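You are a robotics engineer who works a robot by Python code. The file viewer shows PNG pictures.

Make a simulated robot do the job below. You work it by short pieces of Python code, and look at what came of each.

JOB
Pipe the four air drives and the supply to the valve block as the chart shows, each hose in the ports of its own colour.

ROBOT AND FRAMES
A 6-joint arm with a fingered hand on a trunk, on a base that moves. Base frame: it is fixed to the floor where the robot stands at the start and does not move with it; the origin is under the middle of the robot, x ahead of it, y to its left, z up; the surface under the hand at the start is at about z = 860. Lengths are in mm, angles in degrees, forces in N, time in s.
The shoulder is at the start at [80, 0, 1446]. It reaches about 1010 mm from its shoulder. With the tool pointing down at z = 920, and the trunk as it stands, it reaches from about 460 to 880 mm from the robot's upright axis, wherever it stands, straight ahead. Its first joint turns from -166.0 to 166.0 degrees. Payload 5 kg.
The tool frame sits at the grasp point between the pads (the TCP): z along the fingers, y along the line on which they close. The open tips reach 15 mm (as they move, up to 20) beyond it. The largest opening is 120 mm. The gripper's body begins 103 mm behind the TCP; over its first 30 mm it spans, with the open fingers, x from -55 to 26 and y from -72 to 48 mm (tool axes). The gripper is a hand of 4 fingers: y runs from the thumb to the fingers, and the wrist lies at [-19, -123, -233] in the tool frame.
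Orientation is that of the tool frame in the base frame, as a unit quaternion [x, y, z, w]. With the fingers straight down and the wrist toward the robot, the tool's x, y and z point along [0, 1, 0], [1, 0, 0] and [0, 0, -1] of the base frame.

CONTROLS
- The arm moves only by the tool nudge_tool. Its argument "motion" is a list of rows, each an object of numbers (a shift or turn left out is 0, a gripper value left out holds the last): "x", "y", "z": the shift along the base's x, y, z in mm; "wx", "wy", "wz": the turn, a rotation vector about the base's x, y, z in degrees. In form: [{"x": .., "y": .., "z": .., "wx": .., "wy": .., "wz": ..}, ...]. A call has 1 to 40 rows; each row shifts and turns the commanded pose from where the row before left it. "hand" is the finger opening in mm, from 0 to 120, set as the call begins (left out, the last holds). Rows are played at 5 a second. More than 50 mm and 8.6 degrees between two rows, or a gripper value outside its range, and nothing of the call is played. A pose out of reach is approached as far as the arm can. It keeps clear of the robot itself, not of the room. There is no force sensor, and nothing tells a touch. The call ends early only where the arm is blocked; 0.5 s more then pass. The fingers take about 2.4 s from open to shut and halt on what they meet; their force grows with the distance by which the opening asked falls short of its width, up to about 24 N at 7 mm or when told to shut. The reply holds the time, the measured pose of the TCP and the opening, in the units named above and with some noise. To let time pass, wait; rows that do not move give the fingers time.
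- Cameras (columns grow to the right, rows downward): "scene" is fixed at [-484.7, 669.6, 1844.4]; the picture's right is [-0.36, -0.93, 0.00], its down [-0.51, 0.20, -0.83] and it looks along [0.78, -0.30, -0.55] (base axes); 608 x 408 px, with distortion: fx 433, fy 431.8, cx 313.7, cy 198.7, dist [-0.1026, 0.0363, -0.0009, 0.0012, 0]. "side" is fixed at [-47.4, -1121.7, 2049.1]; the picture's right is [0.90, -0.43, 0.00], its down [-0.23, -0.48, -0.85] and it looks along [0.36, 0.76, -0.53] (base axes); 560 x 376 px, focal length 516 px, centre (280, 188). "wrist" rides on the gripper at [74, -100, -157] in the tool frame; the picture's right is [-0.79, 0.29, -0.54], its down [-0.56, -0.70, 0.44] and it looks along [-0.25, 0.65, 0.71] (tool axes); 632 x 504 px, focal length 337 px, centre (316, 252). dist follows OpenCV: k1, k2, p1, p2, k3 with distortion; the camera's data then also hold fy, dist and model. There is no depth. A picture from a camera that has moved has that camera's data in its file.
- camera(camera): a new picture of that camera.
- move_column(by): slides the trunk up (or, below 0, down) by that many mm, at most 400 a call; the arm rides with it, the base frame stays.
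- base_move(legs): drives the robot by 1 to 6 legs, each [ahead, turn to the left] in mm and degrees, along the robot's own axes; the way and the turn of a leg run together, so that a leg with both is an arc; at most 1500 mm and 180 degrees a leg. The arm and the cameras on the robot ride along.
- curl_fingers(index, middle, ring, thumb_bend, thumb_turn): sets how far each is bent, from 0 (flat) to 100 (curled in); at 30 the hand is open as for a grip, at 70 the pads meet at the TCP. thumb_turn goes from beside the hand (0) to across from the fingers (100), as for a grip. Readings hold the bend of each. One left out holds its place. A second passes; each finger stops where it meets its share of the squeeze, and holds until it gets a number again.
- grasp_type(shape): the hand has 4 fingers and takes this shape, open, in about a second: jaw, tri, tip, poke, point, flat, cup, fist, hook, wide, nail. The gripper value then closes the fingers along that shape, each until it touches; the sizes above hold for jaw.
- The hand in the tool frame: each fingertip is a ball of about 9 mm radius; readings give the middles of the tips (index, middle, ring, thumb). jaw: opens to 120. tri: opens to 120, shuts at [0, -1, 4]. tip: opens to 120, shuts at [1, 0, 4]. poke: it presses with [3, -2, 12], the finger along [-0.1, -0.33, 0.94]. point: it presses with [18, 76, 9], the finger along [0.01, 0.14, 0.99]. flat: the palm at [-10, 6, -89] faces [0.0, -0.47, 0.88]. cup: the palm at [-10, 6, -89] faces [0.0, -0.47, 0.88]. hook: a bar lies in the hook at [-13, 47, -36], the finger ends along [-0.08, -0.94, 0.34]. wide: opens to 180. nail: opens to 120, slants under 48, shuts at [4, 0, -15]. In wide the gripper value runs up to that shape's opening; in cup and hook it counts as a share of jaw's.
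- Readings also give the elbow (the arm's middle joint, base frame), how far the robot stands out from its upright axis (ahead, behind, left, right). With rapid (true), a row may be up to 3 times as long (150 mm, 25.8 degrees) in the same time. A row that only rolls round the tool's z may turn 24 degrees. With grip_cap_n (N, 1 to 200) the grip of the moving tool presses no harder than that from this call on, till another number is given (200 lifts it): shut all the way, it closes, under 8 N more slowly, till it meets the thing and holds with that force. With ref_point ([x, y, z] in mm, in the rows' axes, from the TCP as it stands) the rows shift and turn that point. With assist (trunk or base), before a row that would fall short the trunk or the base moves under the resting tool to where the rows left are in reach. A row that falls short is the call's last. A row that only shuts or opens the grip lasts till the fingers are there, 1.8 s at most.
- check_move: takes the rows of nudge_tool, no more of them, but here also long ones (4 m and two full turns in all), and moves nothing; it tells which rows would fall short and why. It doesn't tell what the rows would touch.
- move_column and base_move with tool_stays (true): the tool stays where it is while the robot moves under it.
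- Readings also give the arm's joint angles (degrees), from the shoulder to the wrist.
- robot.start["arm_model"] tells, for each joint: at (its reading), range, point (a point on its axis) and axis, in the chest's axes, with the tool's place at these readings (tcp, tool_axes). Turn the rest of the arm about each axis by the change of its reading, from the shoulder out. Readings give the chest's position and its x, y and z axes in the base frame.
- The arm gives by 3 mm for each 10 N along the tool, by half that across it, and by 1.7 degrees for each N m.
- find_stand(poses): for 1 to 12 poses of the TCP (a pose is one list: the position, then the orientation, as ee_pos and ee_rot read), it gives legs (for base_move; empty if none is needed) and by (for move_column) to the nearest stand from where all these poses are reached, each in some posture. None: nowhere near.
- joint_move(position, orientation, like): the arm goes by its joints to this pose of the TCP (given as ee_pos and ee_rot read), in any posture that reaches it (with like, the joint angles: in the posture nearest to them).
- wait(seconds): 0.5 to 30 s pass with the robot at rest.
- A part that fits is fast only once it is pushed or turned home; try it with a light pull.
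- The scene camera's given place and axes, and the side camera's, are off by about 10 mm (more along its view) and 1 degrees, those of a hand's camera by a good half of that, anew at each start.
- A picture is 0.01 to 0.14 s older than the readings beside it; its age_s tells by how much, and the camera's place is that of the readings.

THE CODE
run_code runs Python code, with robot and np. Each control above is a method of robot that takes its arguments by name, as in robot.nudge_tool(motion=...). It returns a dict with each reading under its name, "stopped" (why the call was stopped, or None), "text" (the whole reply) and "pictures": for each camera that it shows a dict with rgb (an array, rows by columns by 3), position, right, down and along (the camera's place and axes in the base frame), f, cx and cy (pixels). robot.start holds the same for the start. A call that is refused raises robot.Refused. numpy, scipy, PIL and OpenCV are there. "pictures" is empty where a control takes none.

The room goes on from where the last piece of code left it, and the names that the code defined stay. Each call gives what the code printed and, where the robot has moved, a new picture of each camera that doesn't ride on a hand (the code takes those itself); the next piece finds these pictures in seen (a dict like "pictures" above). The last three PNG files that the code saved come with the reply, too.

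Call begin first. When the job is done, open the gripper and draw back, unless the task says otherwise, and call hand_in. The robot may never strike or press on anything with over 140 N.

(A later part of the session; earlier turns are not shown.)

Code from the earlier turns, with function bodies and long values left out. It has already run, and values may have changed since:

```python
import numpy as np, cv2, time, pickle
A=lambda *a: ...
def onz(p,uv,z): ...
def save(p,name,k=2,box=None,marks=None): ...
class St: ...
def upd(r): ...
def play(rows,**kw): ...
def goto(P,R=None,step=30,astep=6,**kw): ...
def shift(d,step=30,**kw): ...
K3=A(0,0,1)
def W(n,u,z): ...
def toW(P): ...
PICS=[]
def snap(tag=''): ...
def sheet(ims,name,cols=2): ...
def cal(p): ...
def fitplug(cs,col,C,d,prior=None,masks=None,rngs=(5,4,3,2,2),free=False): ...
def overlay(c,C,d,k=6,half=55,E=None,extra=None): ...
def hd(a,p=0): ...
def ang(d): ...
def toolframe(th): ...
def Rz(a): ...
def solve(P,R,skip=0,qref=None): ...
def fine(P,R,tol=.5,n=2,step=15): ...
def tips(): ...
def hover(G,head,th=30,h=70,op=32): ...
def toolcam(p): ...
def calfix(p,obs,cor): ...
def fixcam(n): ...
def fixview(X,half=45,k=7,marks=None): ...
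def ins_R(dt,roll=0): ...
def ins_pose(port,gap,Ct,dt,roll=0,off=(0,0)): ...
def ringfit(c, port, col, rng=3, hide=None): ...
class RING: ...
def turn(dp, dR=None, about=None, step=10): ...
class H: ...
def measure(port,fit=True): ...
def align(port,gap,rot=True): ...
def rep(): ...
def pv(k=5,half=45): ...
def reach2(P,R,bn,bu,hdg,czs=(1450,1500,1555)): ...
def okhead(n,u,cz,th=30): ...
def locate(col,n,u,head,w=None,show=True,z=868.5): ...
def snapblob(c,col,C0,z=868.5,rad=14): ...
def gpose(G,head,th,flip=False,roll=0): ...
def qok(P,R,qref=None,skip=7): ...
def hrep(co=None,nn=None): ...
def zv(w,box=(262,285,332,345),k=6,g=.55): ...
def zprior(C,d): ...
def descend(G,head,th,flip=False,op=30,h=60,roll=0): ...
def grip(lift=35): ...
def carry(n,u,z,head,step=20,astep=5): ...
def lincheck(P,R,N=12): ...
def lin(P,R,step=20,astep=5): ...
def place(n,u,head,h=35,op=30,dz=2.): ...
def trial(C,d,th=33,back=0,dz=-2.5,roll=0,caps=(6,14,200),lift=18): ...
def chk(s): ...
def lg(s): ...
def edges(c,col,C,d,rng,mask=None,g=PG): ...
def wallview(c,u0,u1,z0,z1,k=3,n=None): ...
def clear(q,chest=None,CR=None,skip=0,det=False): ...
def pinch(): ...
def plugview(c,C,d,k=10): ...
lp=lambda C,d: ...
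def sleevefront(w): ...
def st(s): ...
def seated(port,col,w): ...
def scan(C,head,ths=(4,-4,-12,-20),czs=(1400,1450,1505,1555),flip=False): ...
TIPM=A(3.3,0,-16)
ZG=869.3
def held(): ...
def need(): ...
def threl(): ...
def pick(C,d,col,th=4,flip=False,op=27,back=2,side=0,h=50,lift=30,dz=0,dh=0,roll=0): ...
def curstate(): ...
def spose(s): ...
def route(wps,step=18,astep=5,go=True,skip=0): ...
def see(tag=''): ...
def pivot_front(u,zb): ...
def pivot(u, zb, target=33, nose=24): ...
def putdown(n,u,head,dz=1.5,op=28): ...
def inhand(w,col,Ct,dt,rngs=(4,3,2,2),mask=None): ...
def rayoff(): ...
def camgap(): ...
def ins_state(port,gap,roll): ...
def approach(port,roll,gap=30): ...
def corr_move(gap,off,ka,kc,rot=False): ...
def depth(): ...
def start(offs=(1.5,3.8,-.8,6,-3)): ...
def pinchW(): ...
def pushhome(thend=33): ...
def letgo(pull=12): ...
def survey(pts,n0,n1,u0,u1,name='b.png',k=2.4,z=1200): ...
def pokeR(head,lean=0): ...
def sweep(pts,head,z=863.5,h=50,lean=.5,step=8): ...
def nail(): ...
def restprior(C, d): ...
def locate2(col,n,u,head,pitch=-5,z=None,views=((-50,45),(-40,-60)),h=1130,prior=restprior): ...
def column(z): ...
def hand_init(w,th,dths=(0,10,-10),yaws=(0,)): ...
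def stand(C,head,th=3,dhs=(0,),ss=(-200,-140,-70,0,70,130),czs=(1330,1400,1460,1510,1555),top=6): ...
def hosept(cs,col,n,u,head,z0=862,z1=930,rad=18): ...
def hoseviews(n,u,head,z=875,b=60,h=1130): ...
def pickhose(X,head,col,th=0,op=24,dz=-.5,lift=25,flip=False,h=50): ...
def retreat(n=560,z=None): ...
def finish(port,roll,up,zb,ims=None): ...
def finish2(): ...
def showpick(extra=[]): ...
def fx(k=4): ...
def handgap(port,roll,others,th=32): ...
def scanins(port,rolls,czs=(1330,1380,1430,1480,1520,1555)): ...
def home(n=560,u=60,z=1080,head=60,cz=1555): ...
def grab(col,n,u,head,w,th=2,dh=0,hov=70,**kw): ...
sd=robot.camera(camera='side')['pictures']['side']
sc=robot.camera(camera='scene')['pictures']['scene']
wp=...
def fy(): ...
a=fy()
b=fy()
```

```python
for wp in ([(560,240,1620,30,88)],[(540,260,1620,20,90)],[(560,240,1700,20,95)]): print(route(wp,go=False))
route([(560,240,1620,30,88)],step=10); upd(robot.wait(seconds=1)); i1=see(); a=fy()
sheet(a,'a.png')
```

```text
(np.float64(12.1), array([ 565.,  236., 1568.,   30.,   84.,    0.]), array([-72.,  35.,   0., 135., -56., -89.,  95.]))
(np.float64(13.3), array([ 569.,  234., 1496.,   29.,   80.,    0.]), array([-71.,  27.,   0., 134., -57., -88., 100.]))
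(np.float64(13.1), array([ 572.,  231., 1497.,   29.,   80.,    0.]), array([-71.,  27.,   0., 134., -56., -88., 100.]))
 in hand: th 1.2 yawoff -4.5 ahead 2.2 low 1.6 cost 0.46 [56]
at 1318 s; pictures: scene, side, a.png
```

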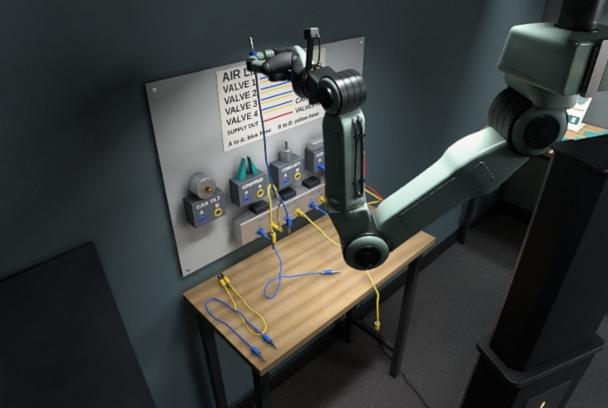

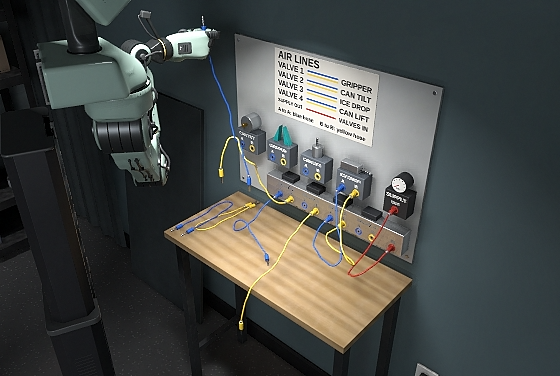

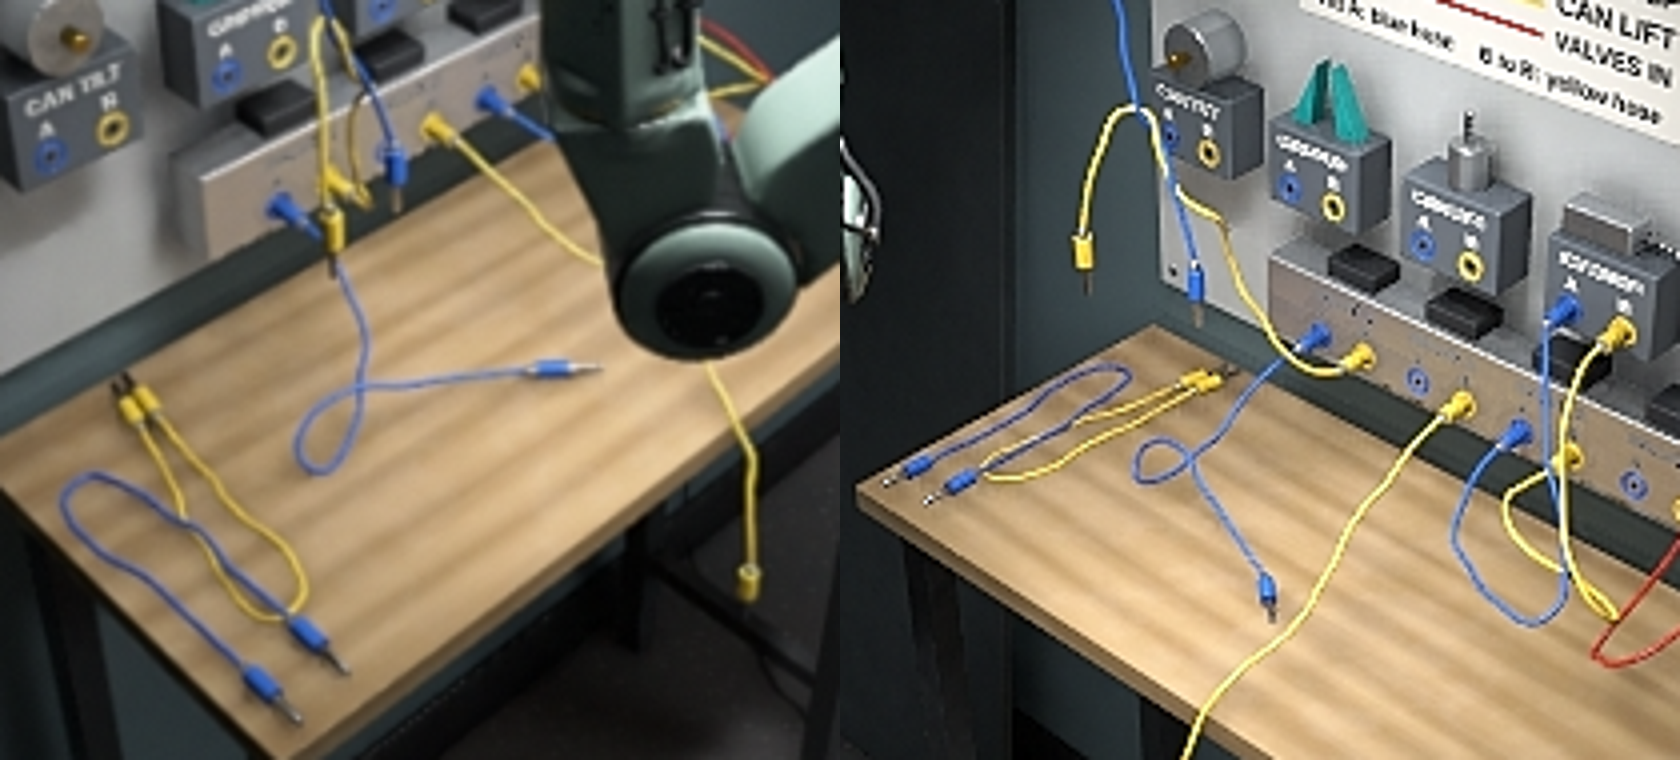

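```python
route([(560,240,1520,30,82)],step=14)
rows=[]
for k in range(4): rows+=[dict(z=30.),dict(z=-30.)]
play(rows); upd(robot.wait(seconds=1)); a=fy()
v=W(0,40,0)
rows=[]
for k in range(3): rows+=[dict(x=v[0],y=v[1]),dict(x=v[0],y=v[1]),dict(x=-v[0],y=-v[1]),dict(x=-v[0],y=-v[1])]
play(rows); upd(robot.wait(seconds=1.5)); b=fy(); see()
sheet(a+b,'a.png')
```

```text
in hand: th 0.2 yawoff -2.6 ahead 1.8 low 2.6 cost 0.20 [64]
at 1330 s; pictures: scene, side, a.png
```

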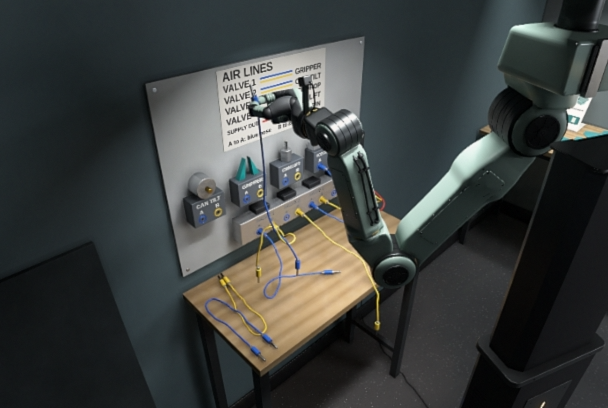

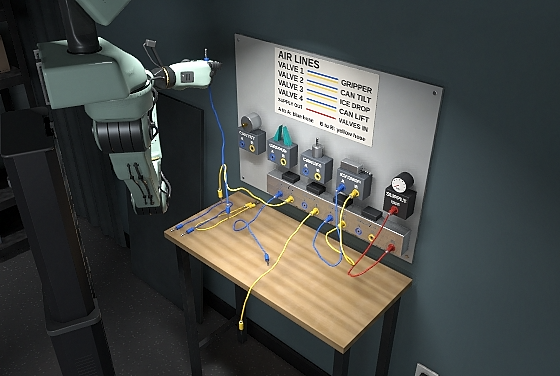

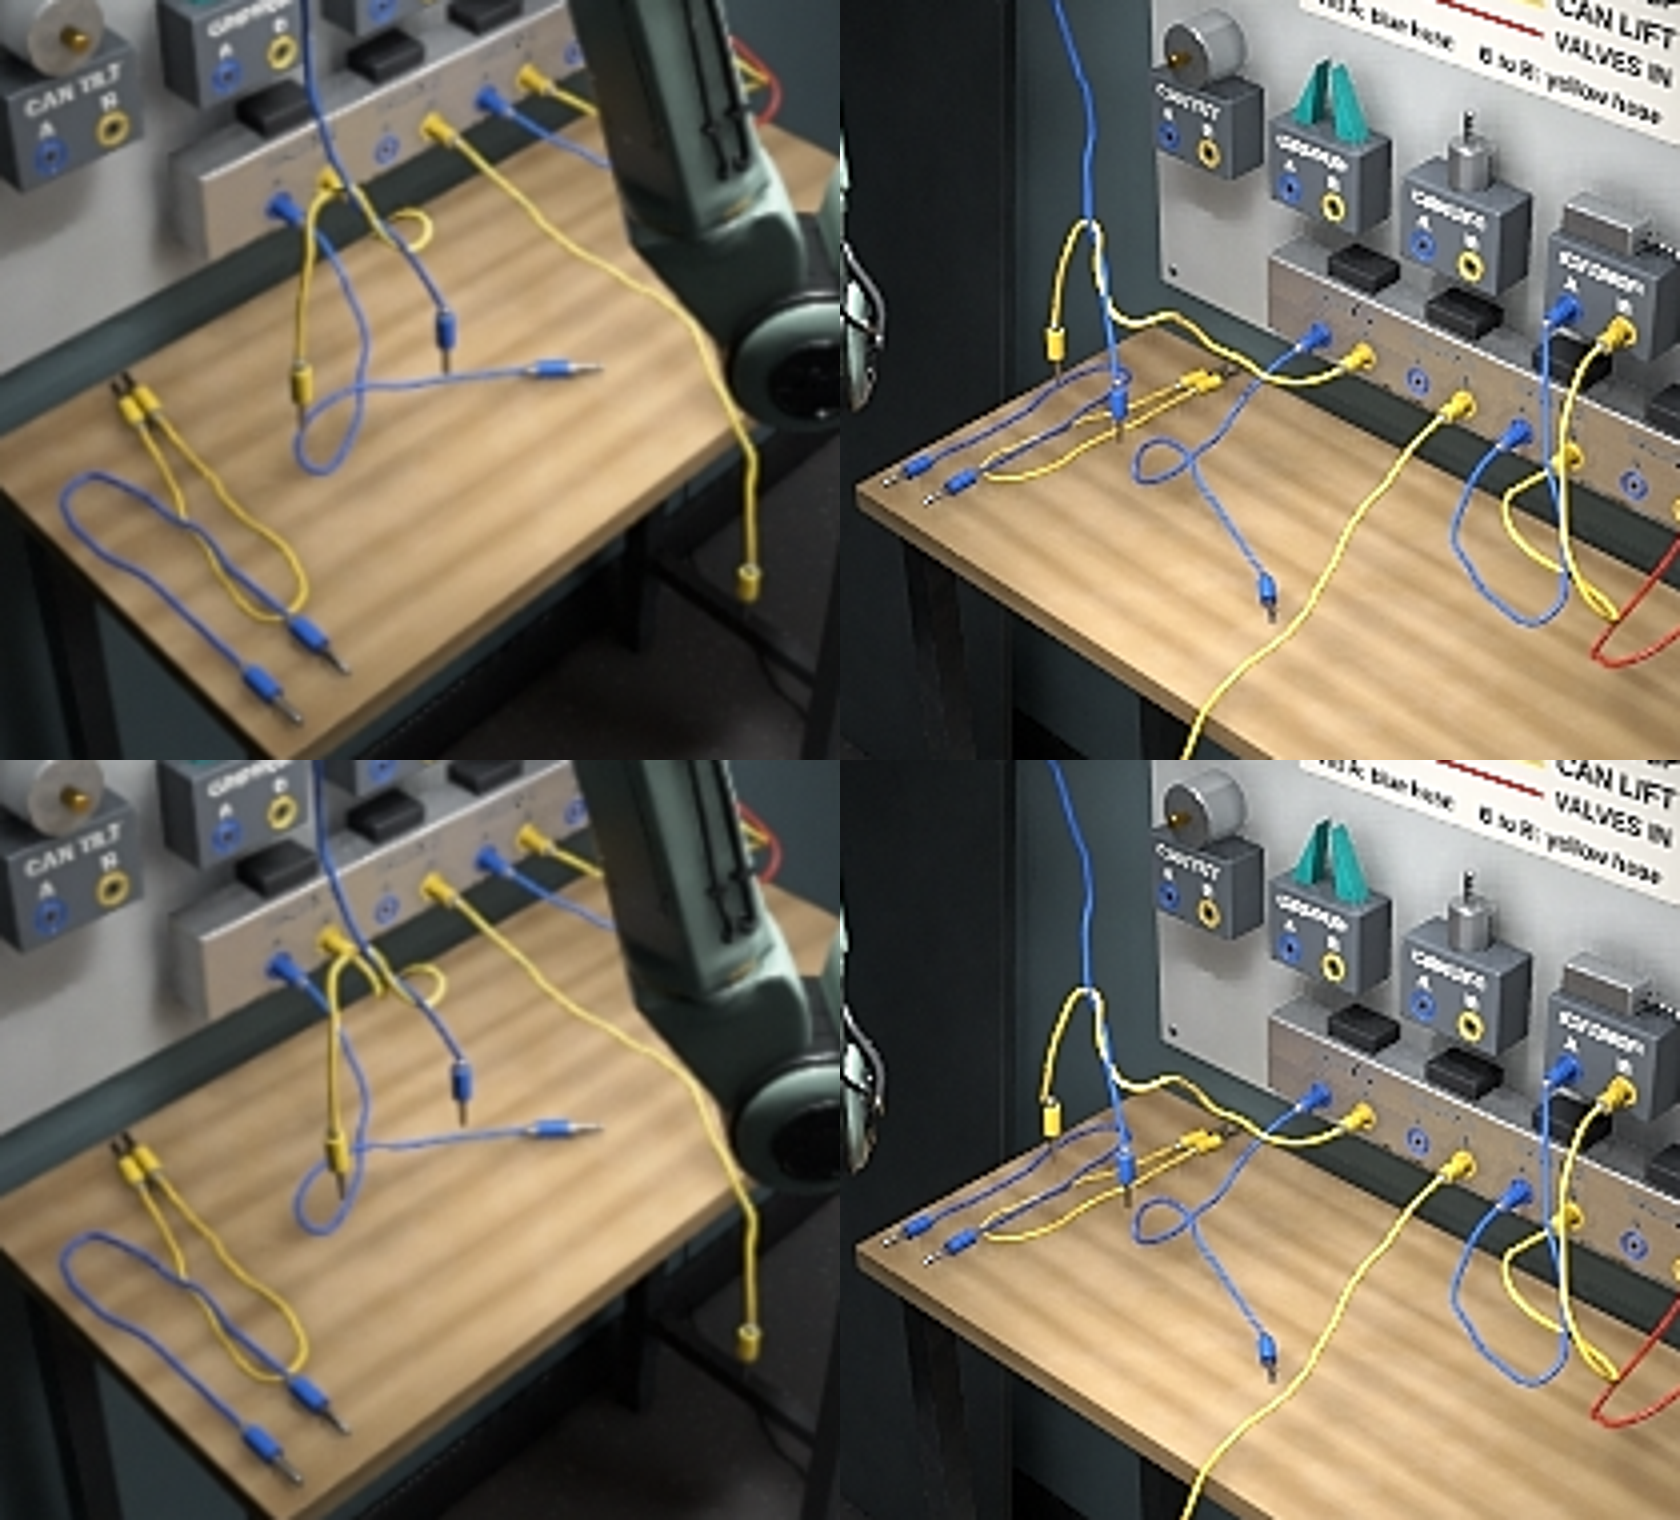

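```python
def avg(cam,N=6):
    ps=[robot.camera(camera=cam)['pictures'][cam] for _ in range(N)]; p=dict(ps[-1]); p['rgb']=np.mean([x['rgb'] for x in ps],0).astype(np.uint8); return p
sd=avg('side'); sc=avg('scene')
sheet([save(sc,None,13,(245,215,315,290)),save(sd,None,13,(200,150,270,225))],'a.png')
```

```text
at 1333 s; pictures: a.png
```

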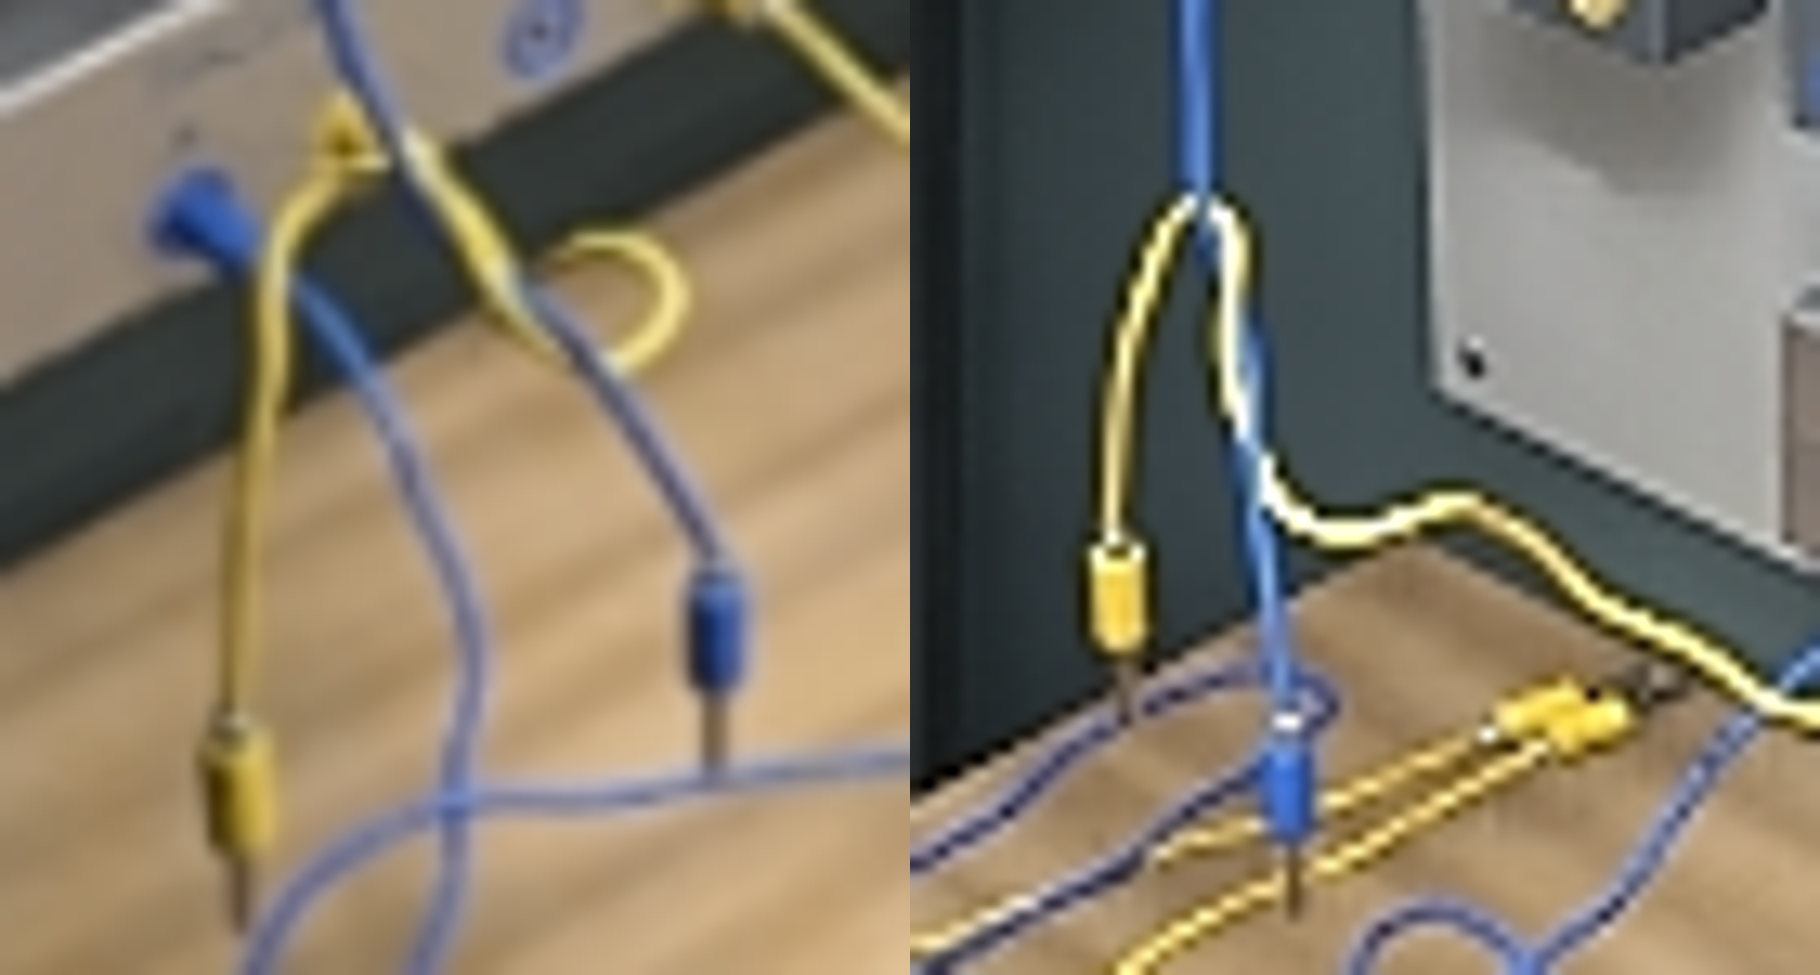

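```python
for hdg in (-30,-10,10,30):
  for th in (85,100):
    for n,u in ((600,130),(640,130),(600,170)):
      wp=[(n,u+30,1560,(30+hdg)/2,(82+th)/2),(n,u,1660,hdg,th),(n,u,1800,hdg,th+5),(n,u,1880,hdg,th+10)]
      r=route(wp,go=False)
      if r[0]>3: print(hdg,th,n,u,r[0],r[1])
```

```text
-30 85 600 130 11.5 [ 600.  130. 1660.  -30.   85.    0.]
-30 85 640 130 11.5 [ 640.  130. 1660.  -30.   85.    0.]
-30 85 600 170 8.8 [ 600.  170. 1660.  -30.   85.    0.]
-30 100 600 130 13.9 [ 565.  229. 1526.   26.   83.   -0.]
-30 100 640 130 14.6 [ 571.  229. 1526.   26.   83.   -0.]
-30 100 600 170 14.7 [ 565.  234. 1526.   26.   83.   -0.]
-10 85 600 130 13.1 [ 566.  227. 1527.   26.   82.   -0.]
-10 85 640 130 13.7 [ 571.  229. 1526.   27.   82.   -0.]
-10 85 600 170 15.0 [ 570.  230. 1530.   25.   82.   -0.]
-10 100 600 130 13.1 [ 566.  227. 1527.   26.   83.   -0.]
-10 100 640 130 13.7 [ 571.  229. 1526.   27.   83.   -0.]
-10 100 600 170 14.4 [ 568.  232. 1528.   26.   84.   -0.]
10 85 600 130 12.1 [ 566.  227. 1527.   28.   82.   -0.]
10 85 640 130 12.8 [ 571.  229. 1526.   28.   82.   -0.]
10 85 600 170 13.4 [ 570.  230. 1530.   27.   82.   -0.]
10 100 600 130 12.1 [ 566.  227. 1527.   28.   83.   -0.]
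10 100 640 130 12.8 [ 571.  229. 1526.   28.   83.   -0.]
10 100 600 170 13.4 [ 570.  230. 1530.   27.   84.   -0.]
30 85 600 130 7.2 [ 600.  145. 1610.   30.   84.    0.]
30 85 640 130 11.9 [ 583.  217. 1532.   30.   82.   -0.]
30 85 600 170 11.2 [ 600.  180. 1627.   30.   84.    0.]
30 100 600 130 6.8 [ 600.  135. 1643.   30.   98.    0.]
30 100 640 130 11.9 [ 583.  217. 1532.   30.   85.   -0.]
30 100 600 170 10.7 [ 600.  170. 1660.   30.  100.    0.]
at 1333 s; pictures: none, as the robot has not moved
```

```python
def fz():
    sd=robot.camera(camera='side')['pictures']['side']
    return save(sd,None,2.2,(170,0,370,300))
ims=[]
route([(610,160,1580,20,85),(610,140,1680,10,88)],step=10); see(); ims.append(fz())
route([(610,140,1740,10,90)],step=7); see(); ims.append(fz())
route([(610,140,1780,10,90)],step=7); see(); ims.append(fz())
sheet(ims,'a.png',3)
```

```text
in hand: th -1.0 yawoff -3.7 ahead 2.0 low 2.3 cost 0.16 [64]
 in hand: th -3.6 yawoff -5.2 ahead 1.4 low 3.2 cost 0.27 [62]
 in hand: th 1.1 yawoff -1.7 ahead 1.5 low 3.4 cost 0.20 [63]
at 1345 s; pictures: scene, side, a.png
```

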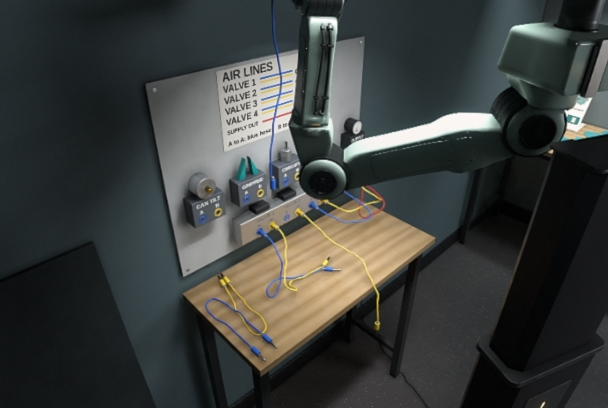

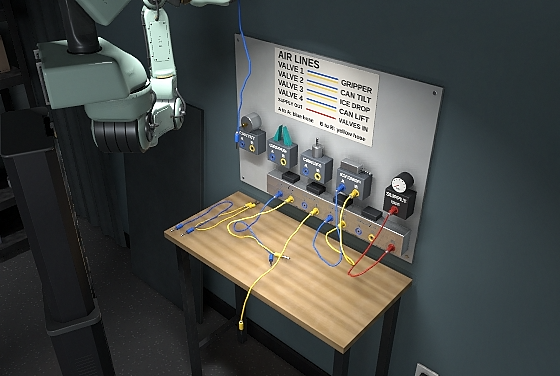

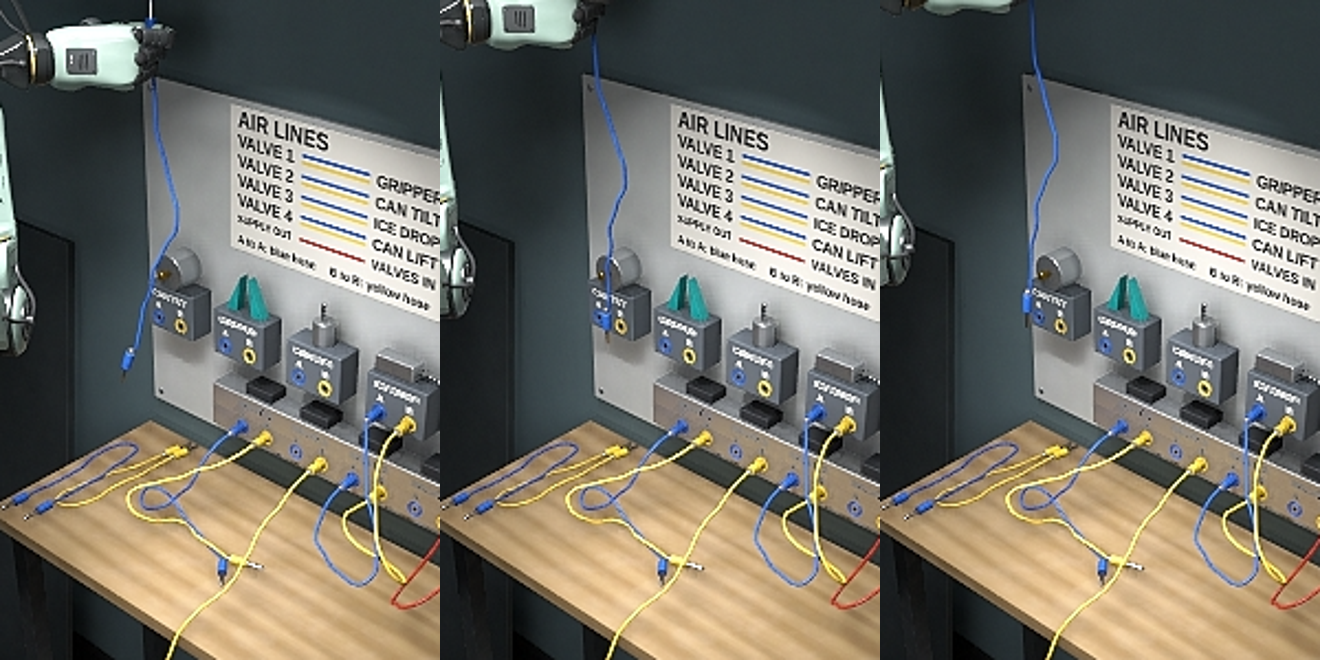

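```python
ok=None
for hdg in (-30,-15,0,20):
  for n in (620,650):
    wp=[(n,100,1700,hdg,90),(n,-150,1680,hdg,90),(n-40,-340,1640,(hdg+45)/2,88),(550,-350,1480,45,78)]
    r=route(wp,go=False); print(hdg,n,r[0],r[1])
```

```text
-30 620 8.4 [ 590. -292. 1650.   -2.   88.    0.]
-30 650 13.2 [ 620. -292. 1650.   -2.   88.    0.]
-15 620 7.2 [ 597. -261. 1657.    2.   89.    0.]
-15 650 12.0 [ 627. -261. 1657.    2.   89.    0.]
0 620 6.3 [ 607. -213. 1667.    8.   89.    0.]
0 650 11.1 [ 633. -229. 1663.    9.   89.    0.]
20 620 5.0 [ 620.  -79. 1686.   20.   90.    0.]
20 650 9.9 [ 650.  -79. 1686.   20.   90.    0.]
at 1345 s; pictures: none, as the robot has not moved
```

```python
route([(640,100,1730,-15,90),(640,-150,1720,-15,90),(590,-340,1700,15,88),(540,-370,1620,35,82),(535,-370,1490,45,78)],step=12)
upd(robot.wait(seconds=4)); see()
sd=robot.camera(camera='side')['pictures']['side']; a=save(sd,None,2.4,(230,80,470,370))
wp=[(540,-350,1420,50,75),(560,-290,1330,55,70),(590,-200,1230,50,60)]
print(route(wp,go=False)); route(wp,step=10); see()
sd=robot.camera(camera='side')['pictures']['side']; b=save(sd,None,2.4,(230,80,470,370))
sheet([a,b],'a.png')
```

```text
in hand: th 1.1 yawoff -2.2 ahead 1.9 low 3.5 cost 0.13 [63]
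(np.float64(26.4), array([ 590., -200., 1230.,   50.,   60.,    0.]), array([ 15.,   6.,   0., 121.,  43., -74.,  34.]))
 in hand: th -1.3 yawoff -4.0 ahead 2.9 low 2.2 cost 0.53 [63]
at 1373 s; pictures: scene, side, a.png
```

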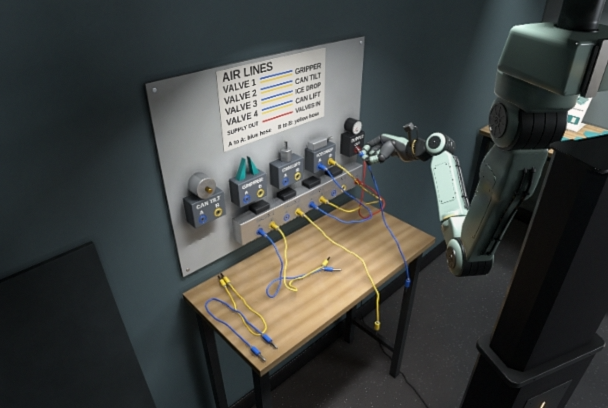

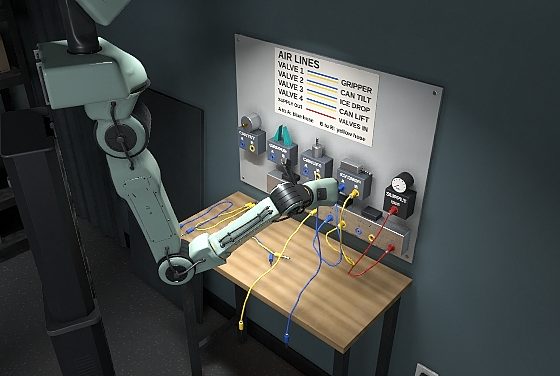

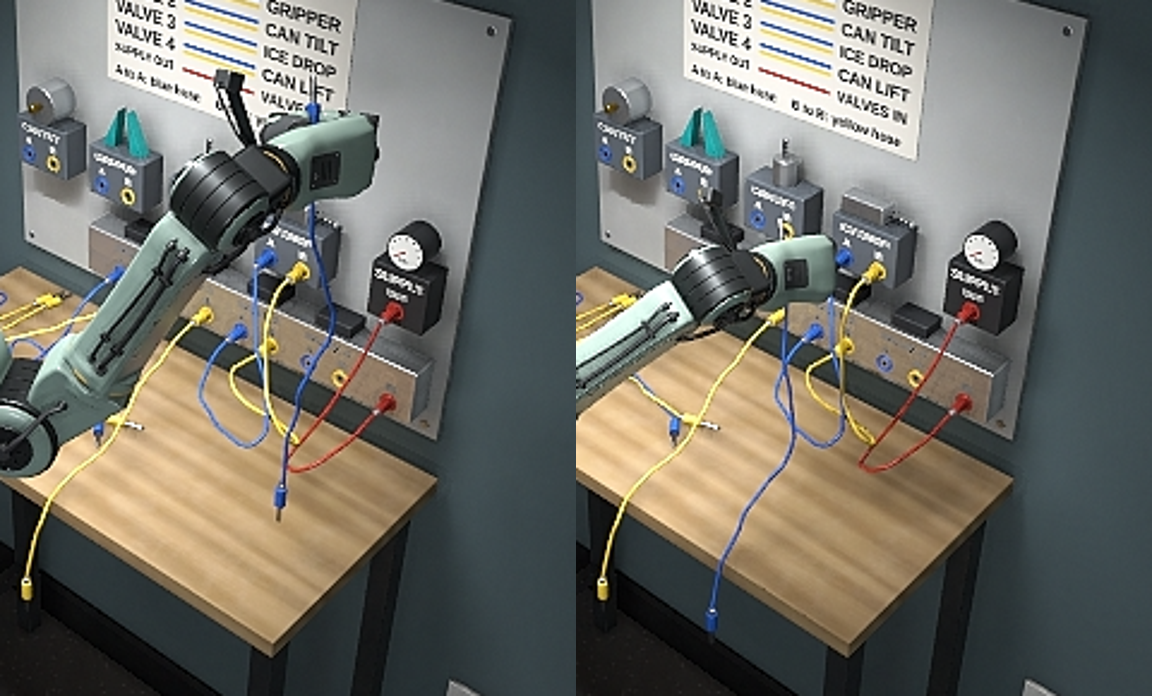

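```python
wp=[(600,-110,1130,20,40),(680,-45,1085,0,26)]
print(route(wp,go=False)); route(wp,step=12); w=snap(); hand_init(w,0); ims=[overlay(toolcam(w),H.C,H.d,4,52)]
if abs(threl())>7:
    route([(680,-20,1085,0,26)]); w=snap(); hand_init(w,0); ims.append(overlay(toolcam(w),H.C,H.d,4,52))
if abs(threl())<7: ims.append(pivot(-35,1115.2))
sheet(ims,'a.png',3)
scanins('v4A',(35,45,55))
```

```text
(np.float64(20.3), array([ 680.,  -45., 1085.,    0.,   26.,    0.]), array([-37.,  20.,   0.,  91., -43., -95., 103.]))
in hand: th 6.1 yawoff 1.0 ahead 1.2 low 4.6 cost 0.49 [72]
in hand: th 31.8 yawoff 0.1 ahead 2.7 low 5.2 cost 0.36 [69]
v4A 35 {1330: 3, 1380: 9, 1430: 16, 1480: 23, 1520: 24, 1555: 24}
v4A 45 {1330: 2, 1380: 8, 1430: 15, 1480: 22, 1520: 24, 1555: 24}
v4A 55 {1330: 2, 1380: 7, 1430: 14, 1480: 18, 1520: 18, 1555: 18}
at 1387 s; pictures: scene, side, a.png
```

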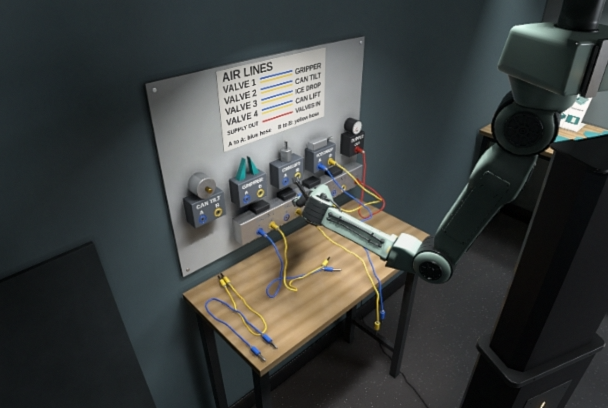

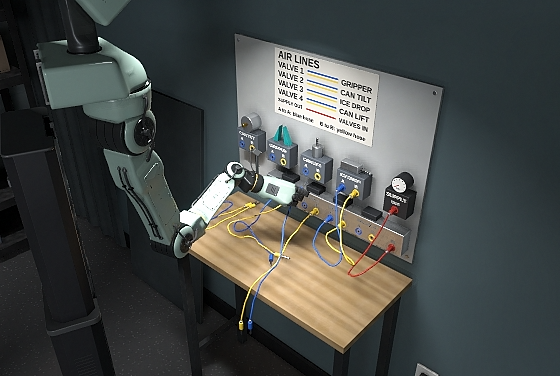

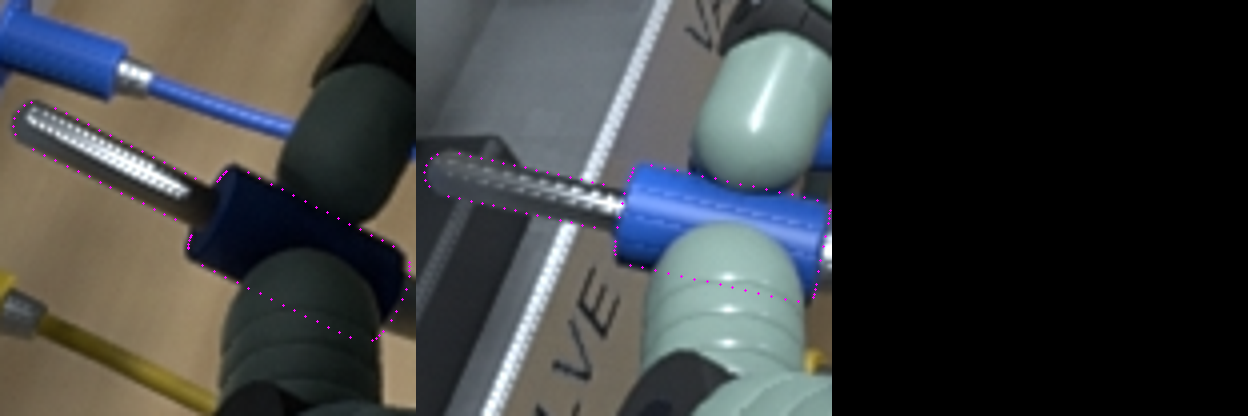

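```python
wp=[(620,-70,1110,0,45,0),(545,-250,1110,0,34,25),(560,-410,1080,0,32,45),(615,-410,1015,0,32,45)]
wp2=[(622,-330,1008,0,32,45),(630,-255,1000,0,32,45)]
print(route(wp+wp2,go=False))
route(wp,step=14); see(); ims=[zv(H.w,(0,0,632,504),1,.8)]
route(wp2[:1],step=9); ims.append(zv(snap(),(0,0,632,504),1,.8))
route(wp2[1:],step=9); ims.append(zv(snap(),(0,0,632,504),1,.8)); need()
sheet(ims,'a.png',3)
```

```text
(np.float64(18.1), array([ 557., -378., 1086.,    0.,   32.,   41.]), array([ 22.,  21.,   0.,  95.,  16., -97.,  71.]))
 in hand: th 27.6 yawoff 4.4 ahead 2.7 low 6.6 cost 0.25 [71]
Traceback (most recent call last):
  File "code144", line 6, in <module>
    route(wp2[1:],step=9); ims.append(zv(snap(),(0,0,632,504),1,.8)); need()
                                                                      ~~~~^^
Exception: plug not in the pinch: [  6.5   4.2 -14.8   1.8  -7.8 -17.7]
at 1404 s; pictures: scene, side
```

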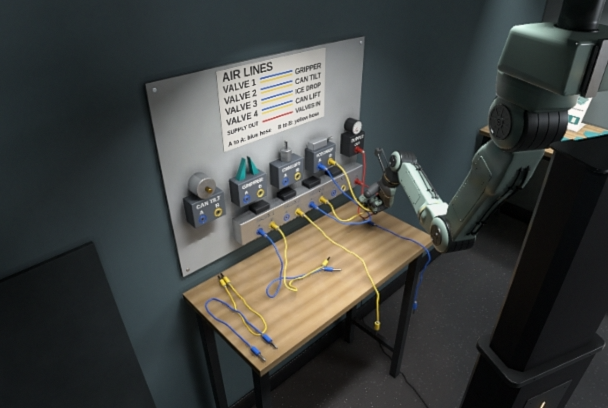

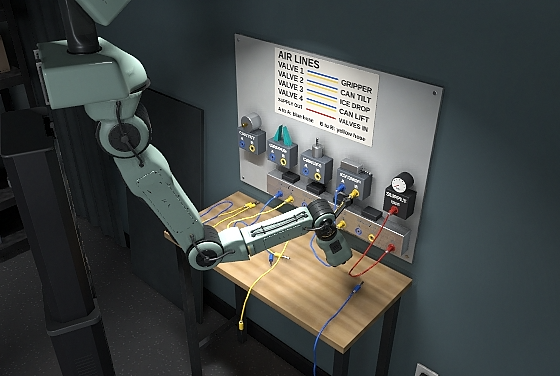

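```python
sheet(ims+[save(seen['side'],None,4,(280,220,440,376)),save(seen['scene'],None,4,(330,170,470,330))],'a.png',3)
```

```text
at 1404 s; pictures: a.png
```

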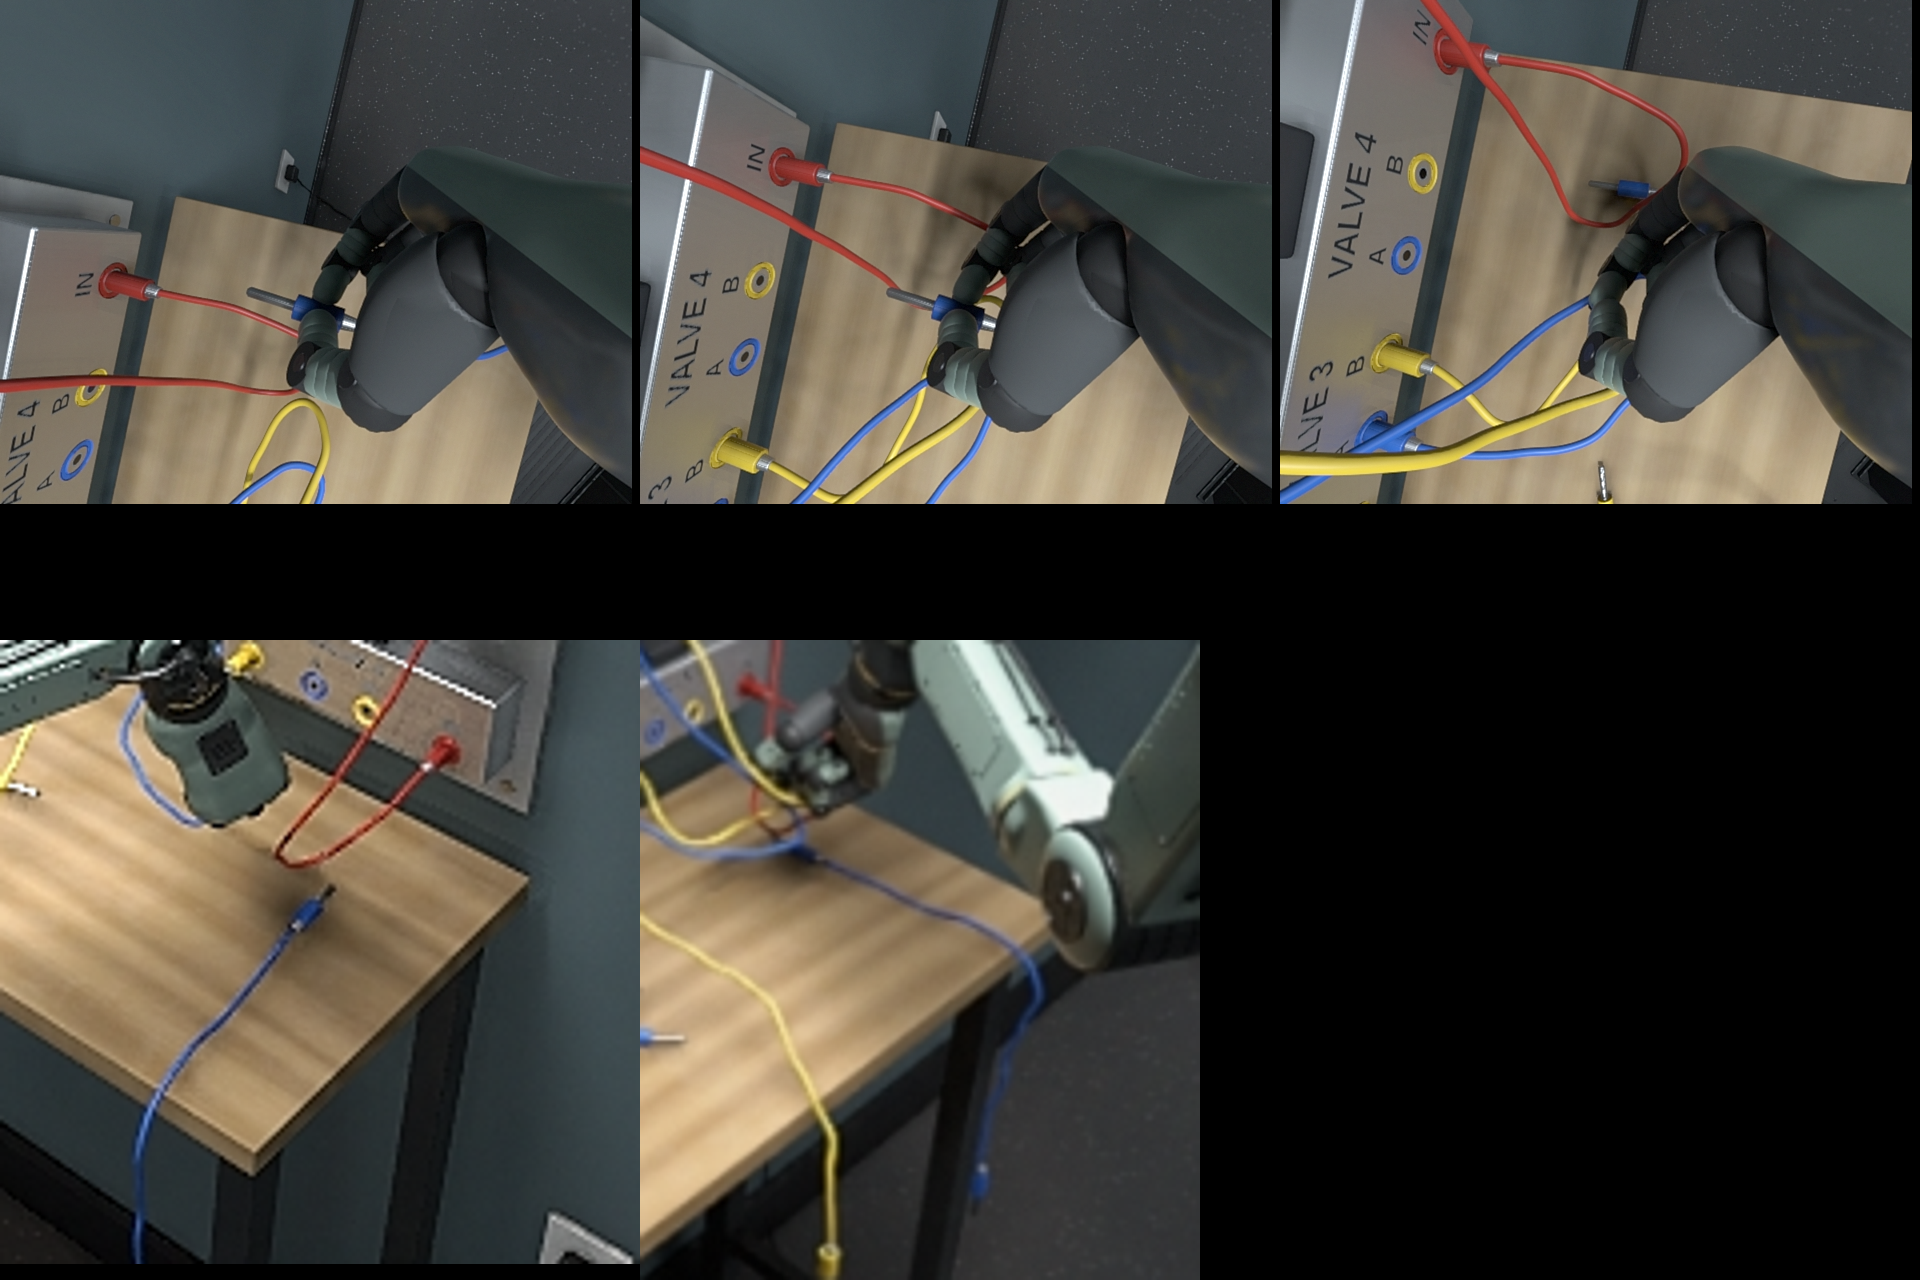

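```python
w0=PICS[-1]; c=cal(w0); X=toW(onz(c,(1633-1280,189),868)); X2=toW(onz(c,(1590-1280,183),864)); h0=np.degrees(np.arctan2(X2[1]-X[1],X2[0]-X[0])); print(X,h0)
C0,d0=locate('b',X[0],X[1],h0,w=w0)
route([(560,-290,1035,0,25,35),(530,-335,990,0,8,5),(X[0]-85,X[1],915,ang(d0)[0],3,0)],step=22,astep=7)
play([{}],hand=26,grip_cap_n=200)
w=snap(); C1,d1=locate('b',X[0],X[1],h0,w=w)
sheet(locate.im,'a.png')
```

```text
[ 640.68 -341.38  868.  ] 2.3031683656696327
plug [ 640.33 -341.15  869.09] [ 2.77 -1.52] cost 0.07 [69]
plug [ 640.72 -340.44  870.81] [ 7.67 -0.81] cost 0.49 [67]
at 1411 s; pictures: scene, side, a.png
```

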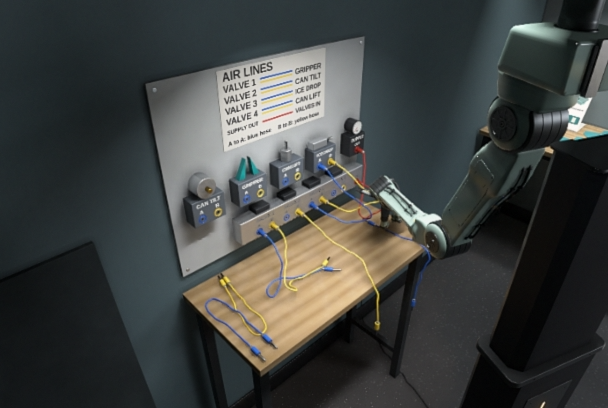

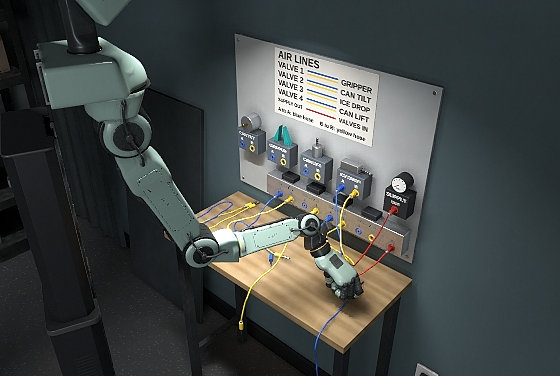

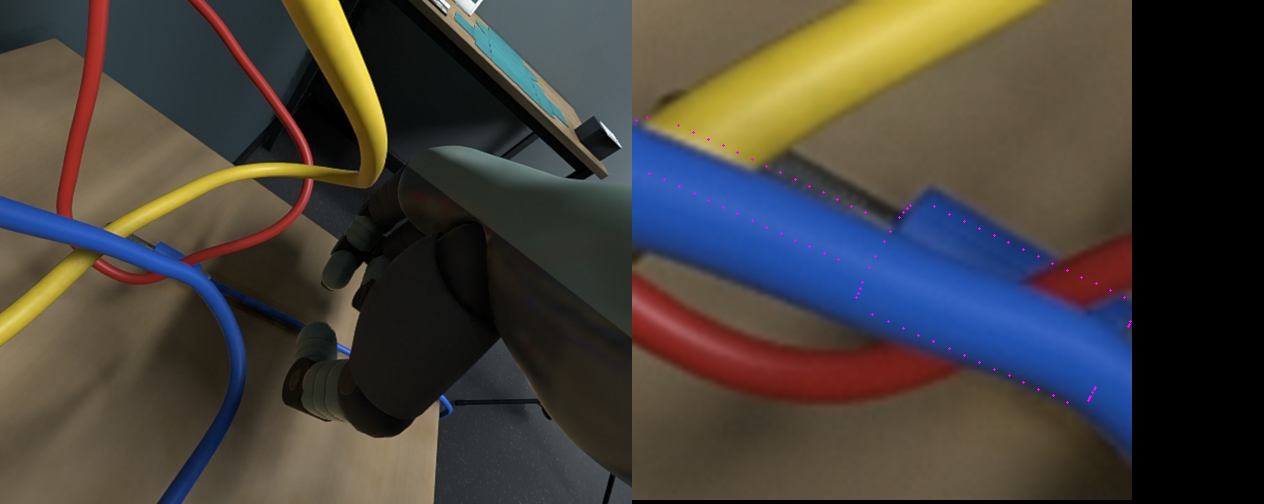

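```python
route([(565,-344,886,2.8,2,0),(625,-341.7,886,2.8,2,0)],step=12)
w=snap(); c=cal(w)
C1,d1=fitplug([cal(w0),c],'b',C0,d0,prior=restprior,rngs=(4,3,2,2)); print(toW(C1),ang(d1),fitplug.cost,fitplug.n)
sheet([zv(w,(0,0,632,504),1.3,.8),overlay(c,C1,d1,5,60)],'a.png')
```

```text
[ 640.68 -341.21  868.68] [ 2.75 -1.55] 0.1806256411359181 [69, 62]
at 1413 s; pictures: scene, side, a.png
```

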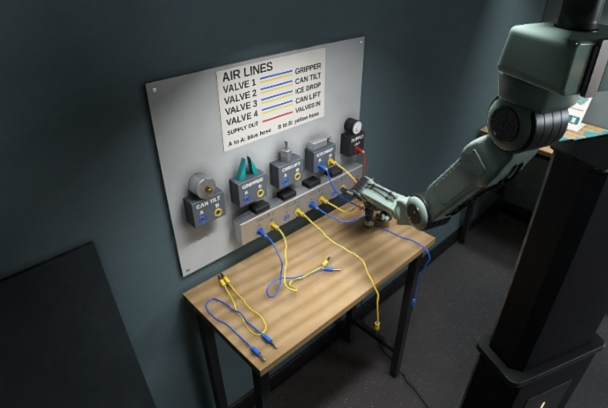

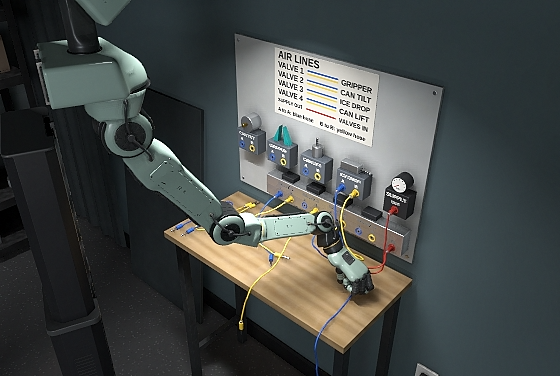

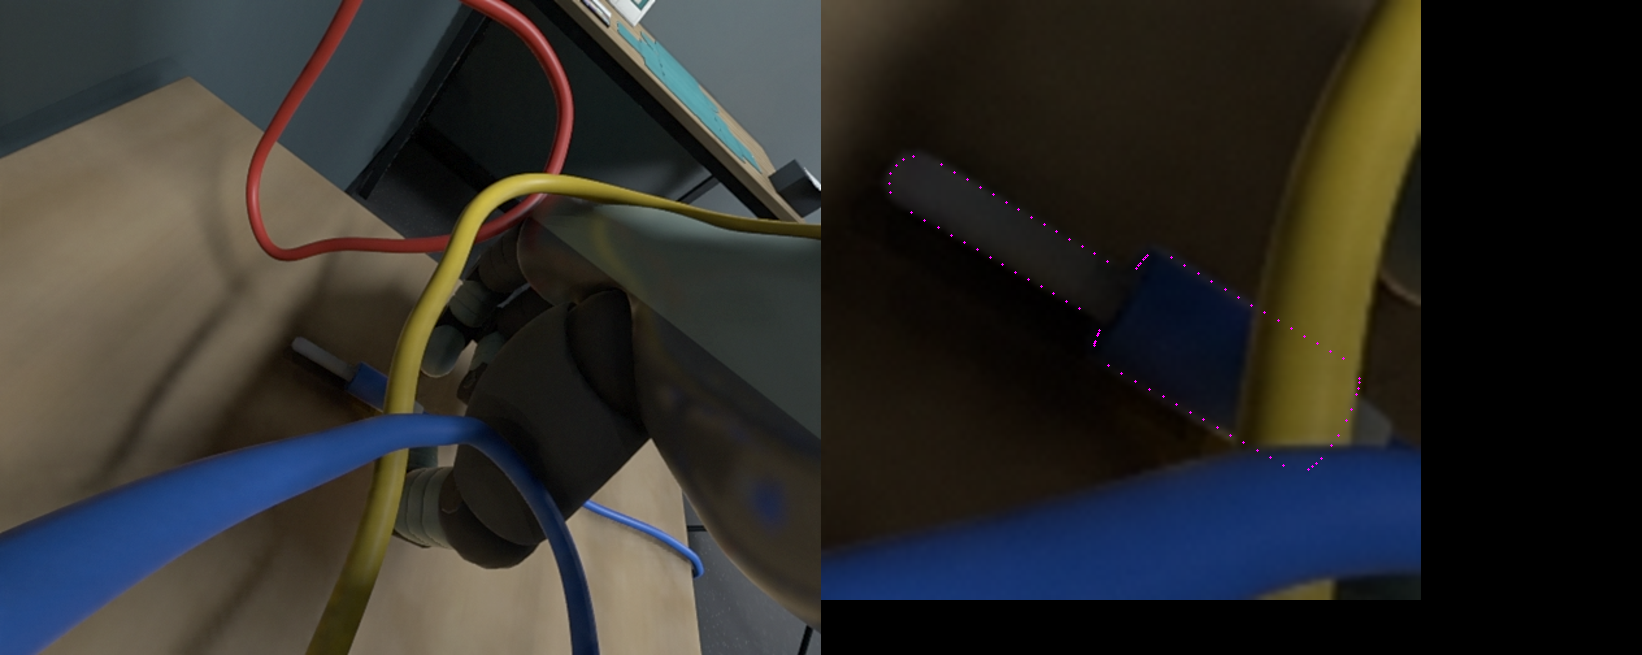

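```python
head=2.8; G=C1-hd(head)*2.0; G[2]=ZG-.3; th=2
goto(*gpose(G+K3*14,head,th),step=12); upd(robot.wait(seconds=.5)); goto(*gpose(G+K3*12,head,th),step=12); e1=G+K3*12-St.P-St.R@TIPM
shift(A(e1[0]*.5,e1[1]*.5,e1[2]*.5-12),step=5); print('at',toW(St.P+St.R@TIPM-G))
H.col='b'; H.th=th; H.flip=False; H.head=head
ws=[snap()]; play([{}],hand=0,grip_cap_n=5); upd(robot.wait(seconds=.7)); ws.append(snap())
pick.im=[zv(x,(235,255,385,375),3,.7) for x in ws]
print(tips())
if held():
    shift([0,0,12],step=6); need(); play([{}],hand=0,grip_cap_n=12); upd(robot.wait(seconds=.5)); play([{}],hand=0,grip_cap_n=200); upd(robot.wait(seconds=.5)); need()
    route([(565,-344,888,2.8,2,0),(520,-344,915,2.8,3,0)],step=12); w=snap(); hand_init(w,2); pick.im.append(overlay(toolcam(w),H.C,H.d,4,52)); print(tips())
showpick()
```

```text
at [0.46 0.28 0.19]
[[  5.   12.2 -14.6]
 [-11.2  -3.7 -66.7]
 [-33.9  -6.6 -75.5]
 [  3.5 -17.5 -16.9]]
in hand: th -2.2 yawoff -3.0 ahead 1.5 low 2.3 cost 0.25 [63]
[[  5.4  10.1 -15. ]
 [-10.5  -3.1 -69.2]
 [-33.1  -5.  -77.4]
 [  2.  -15.7 -17.2]]
at 1425 s; pictures: scene, side, a.png
```

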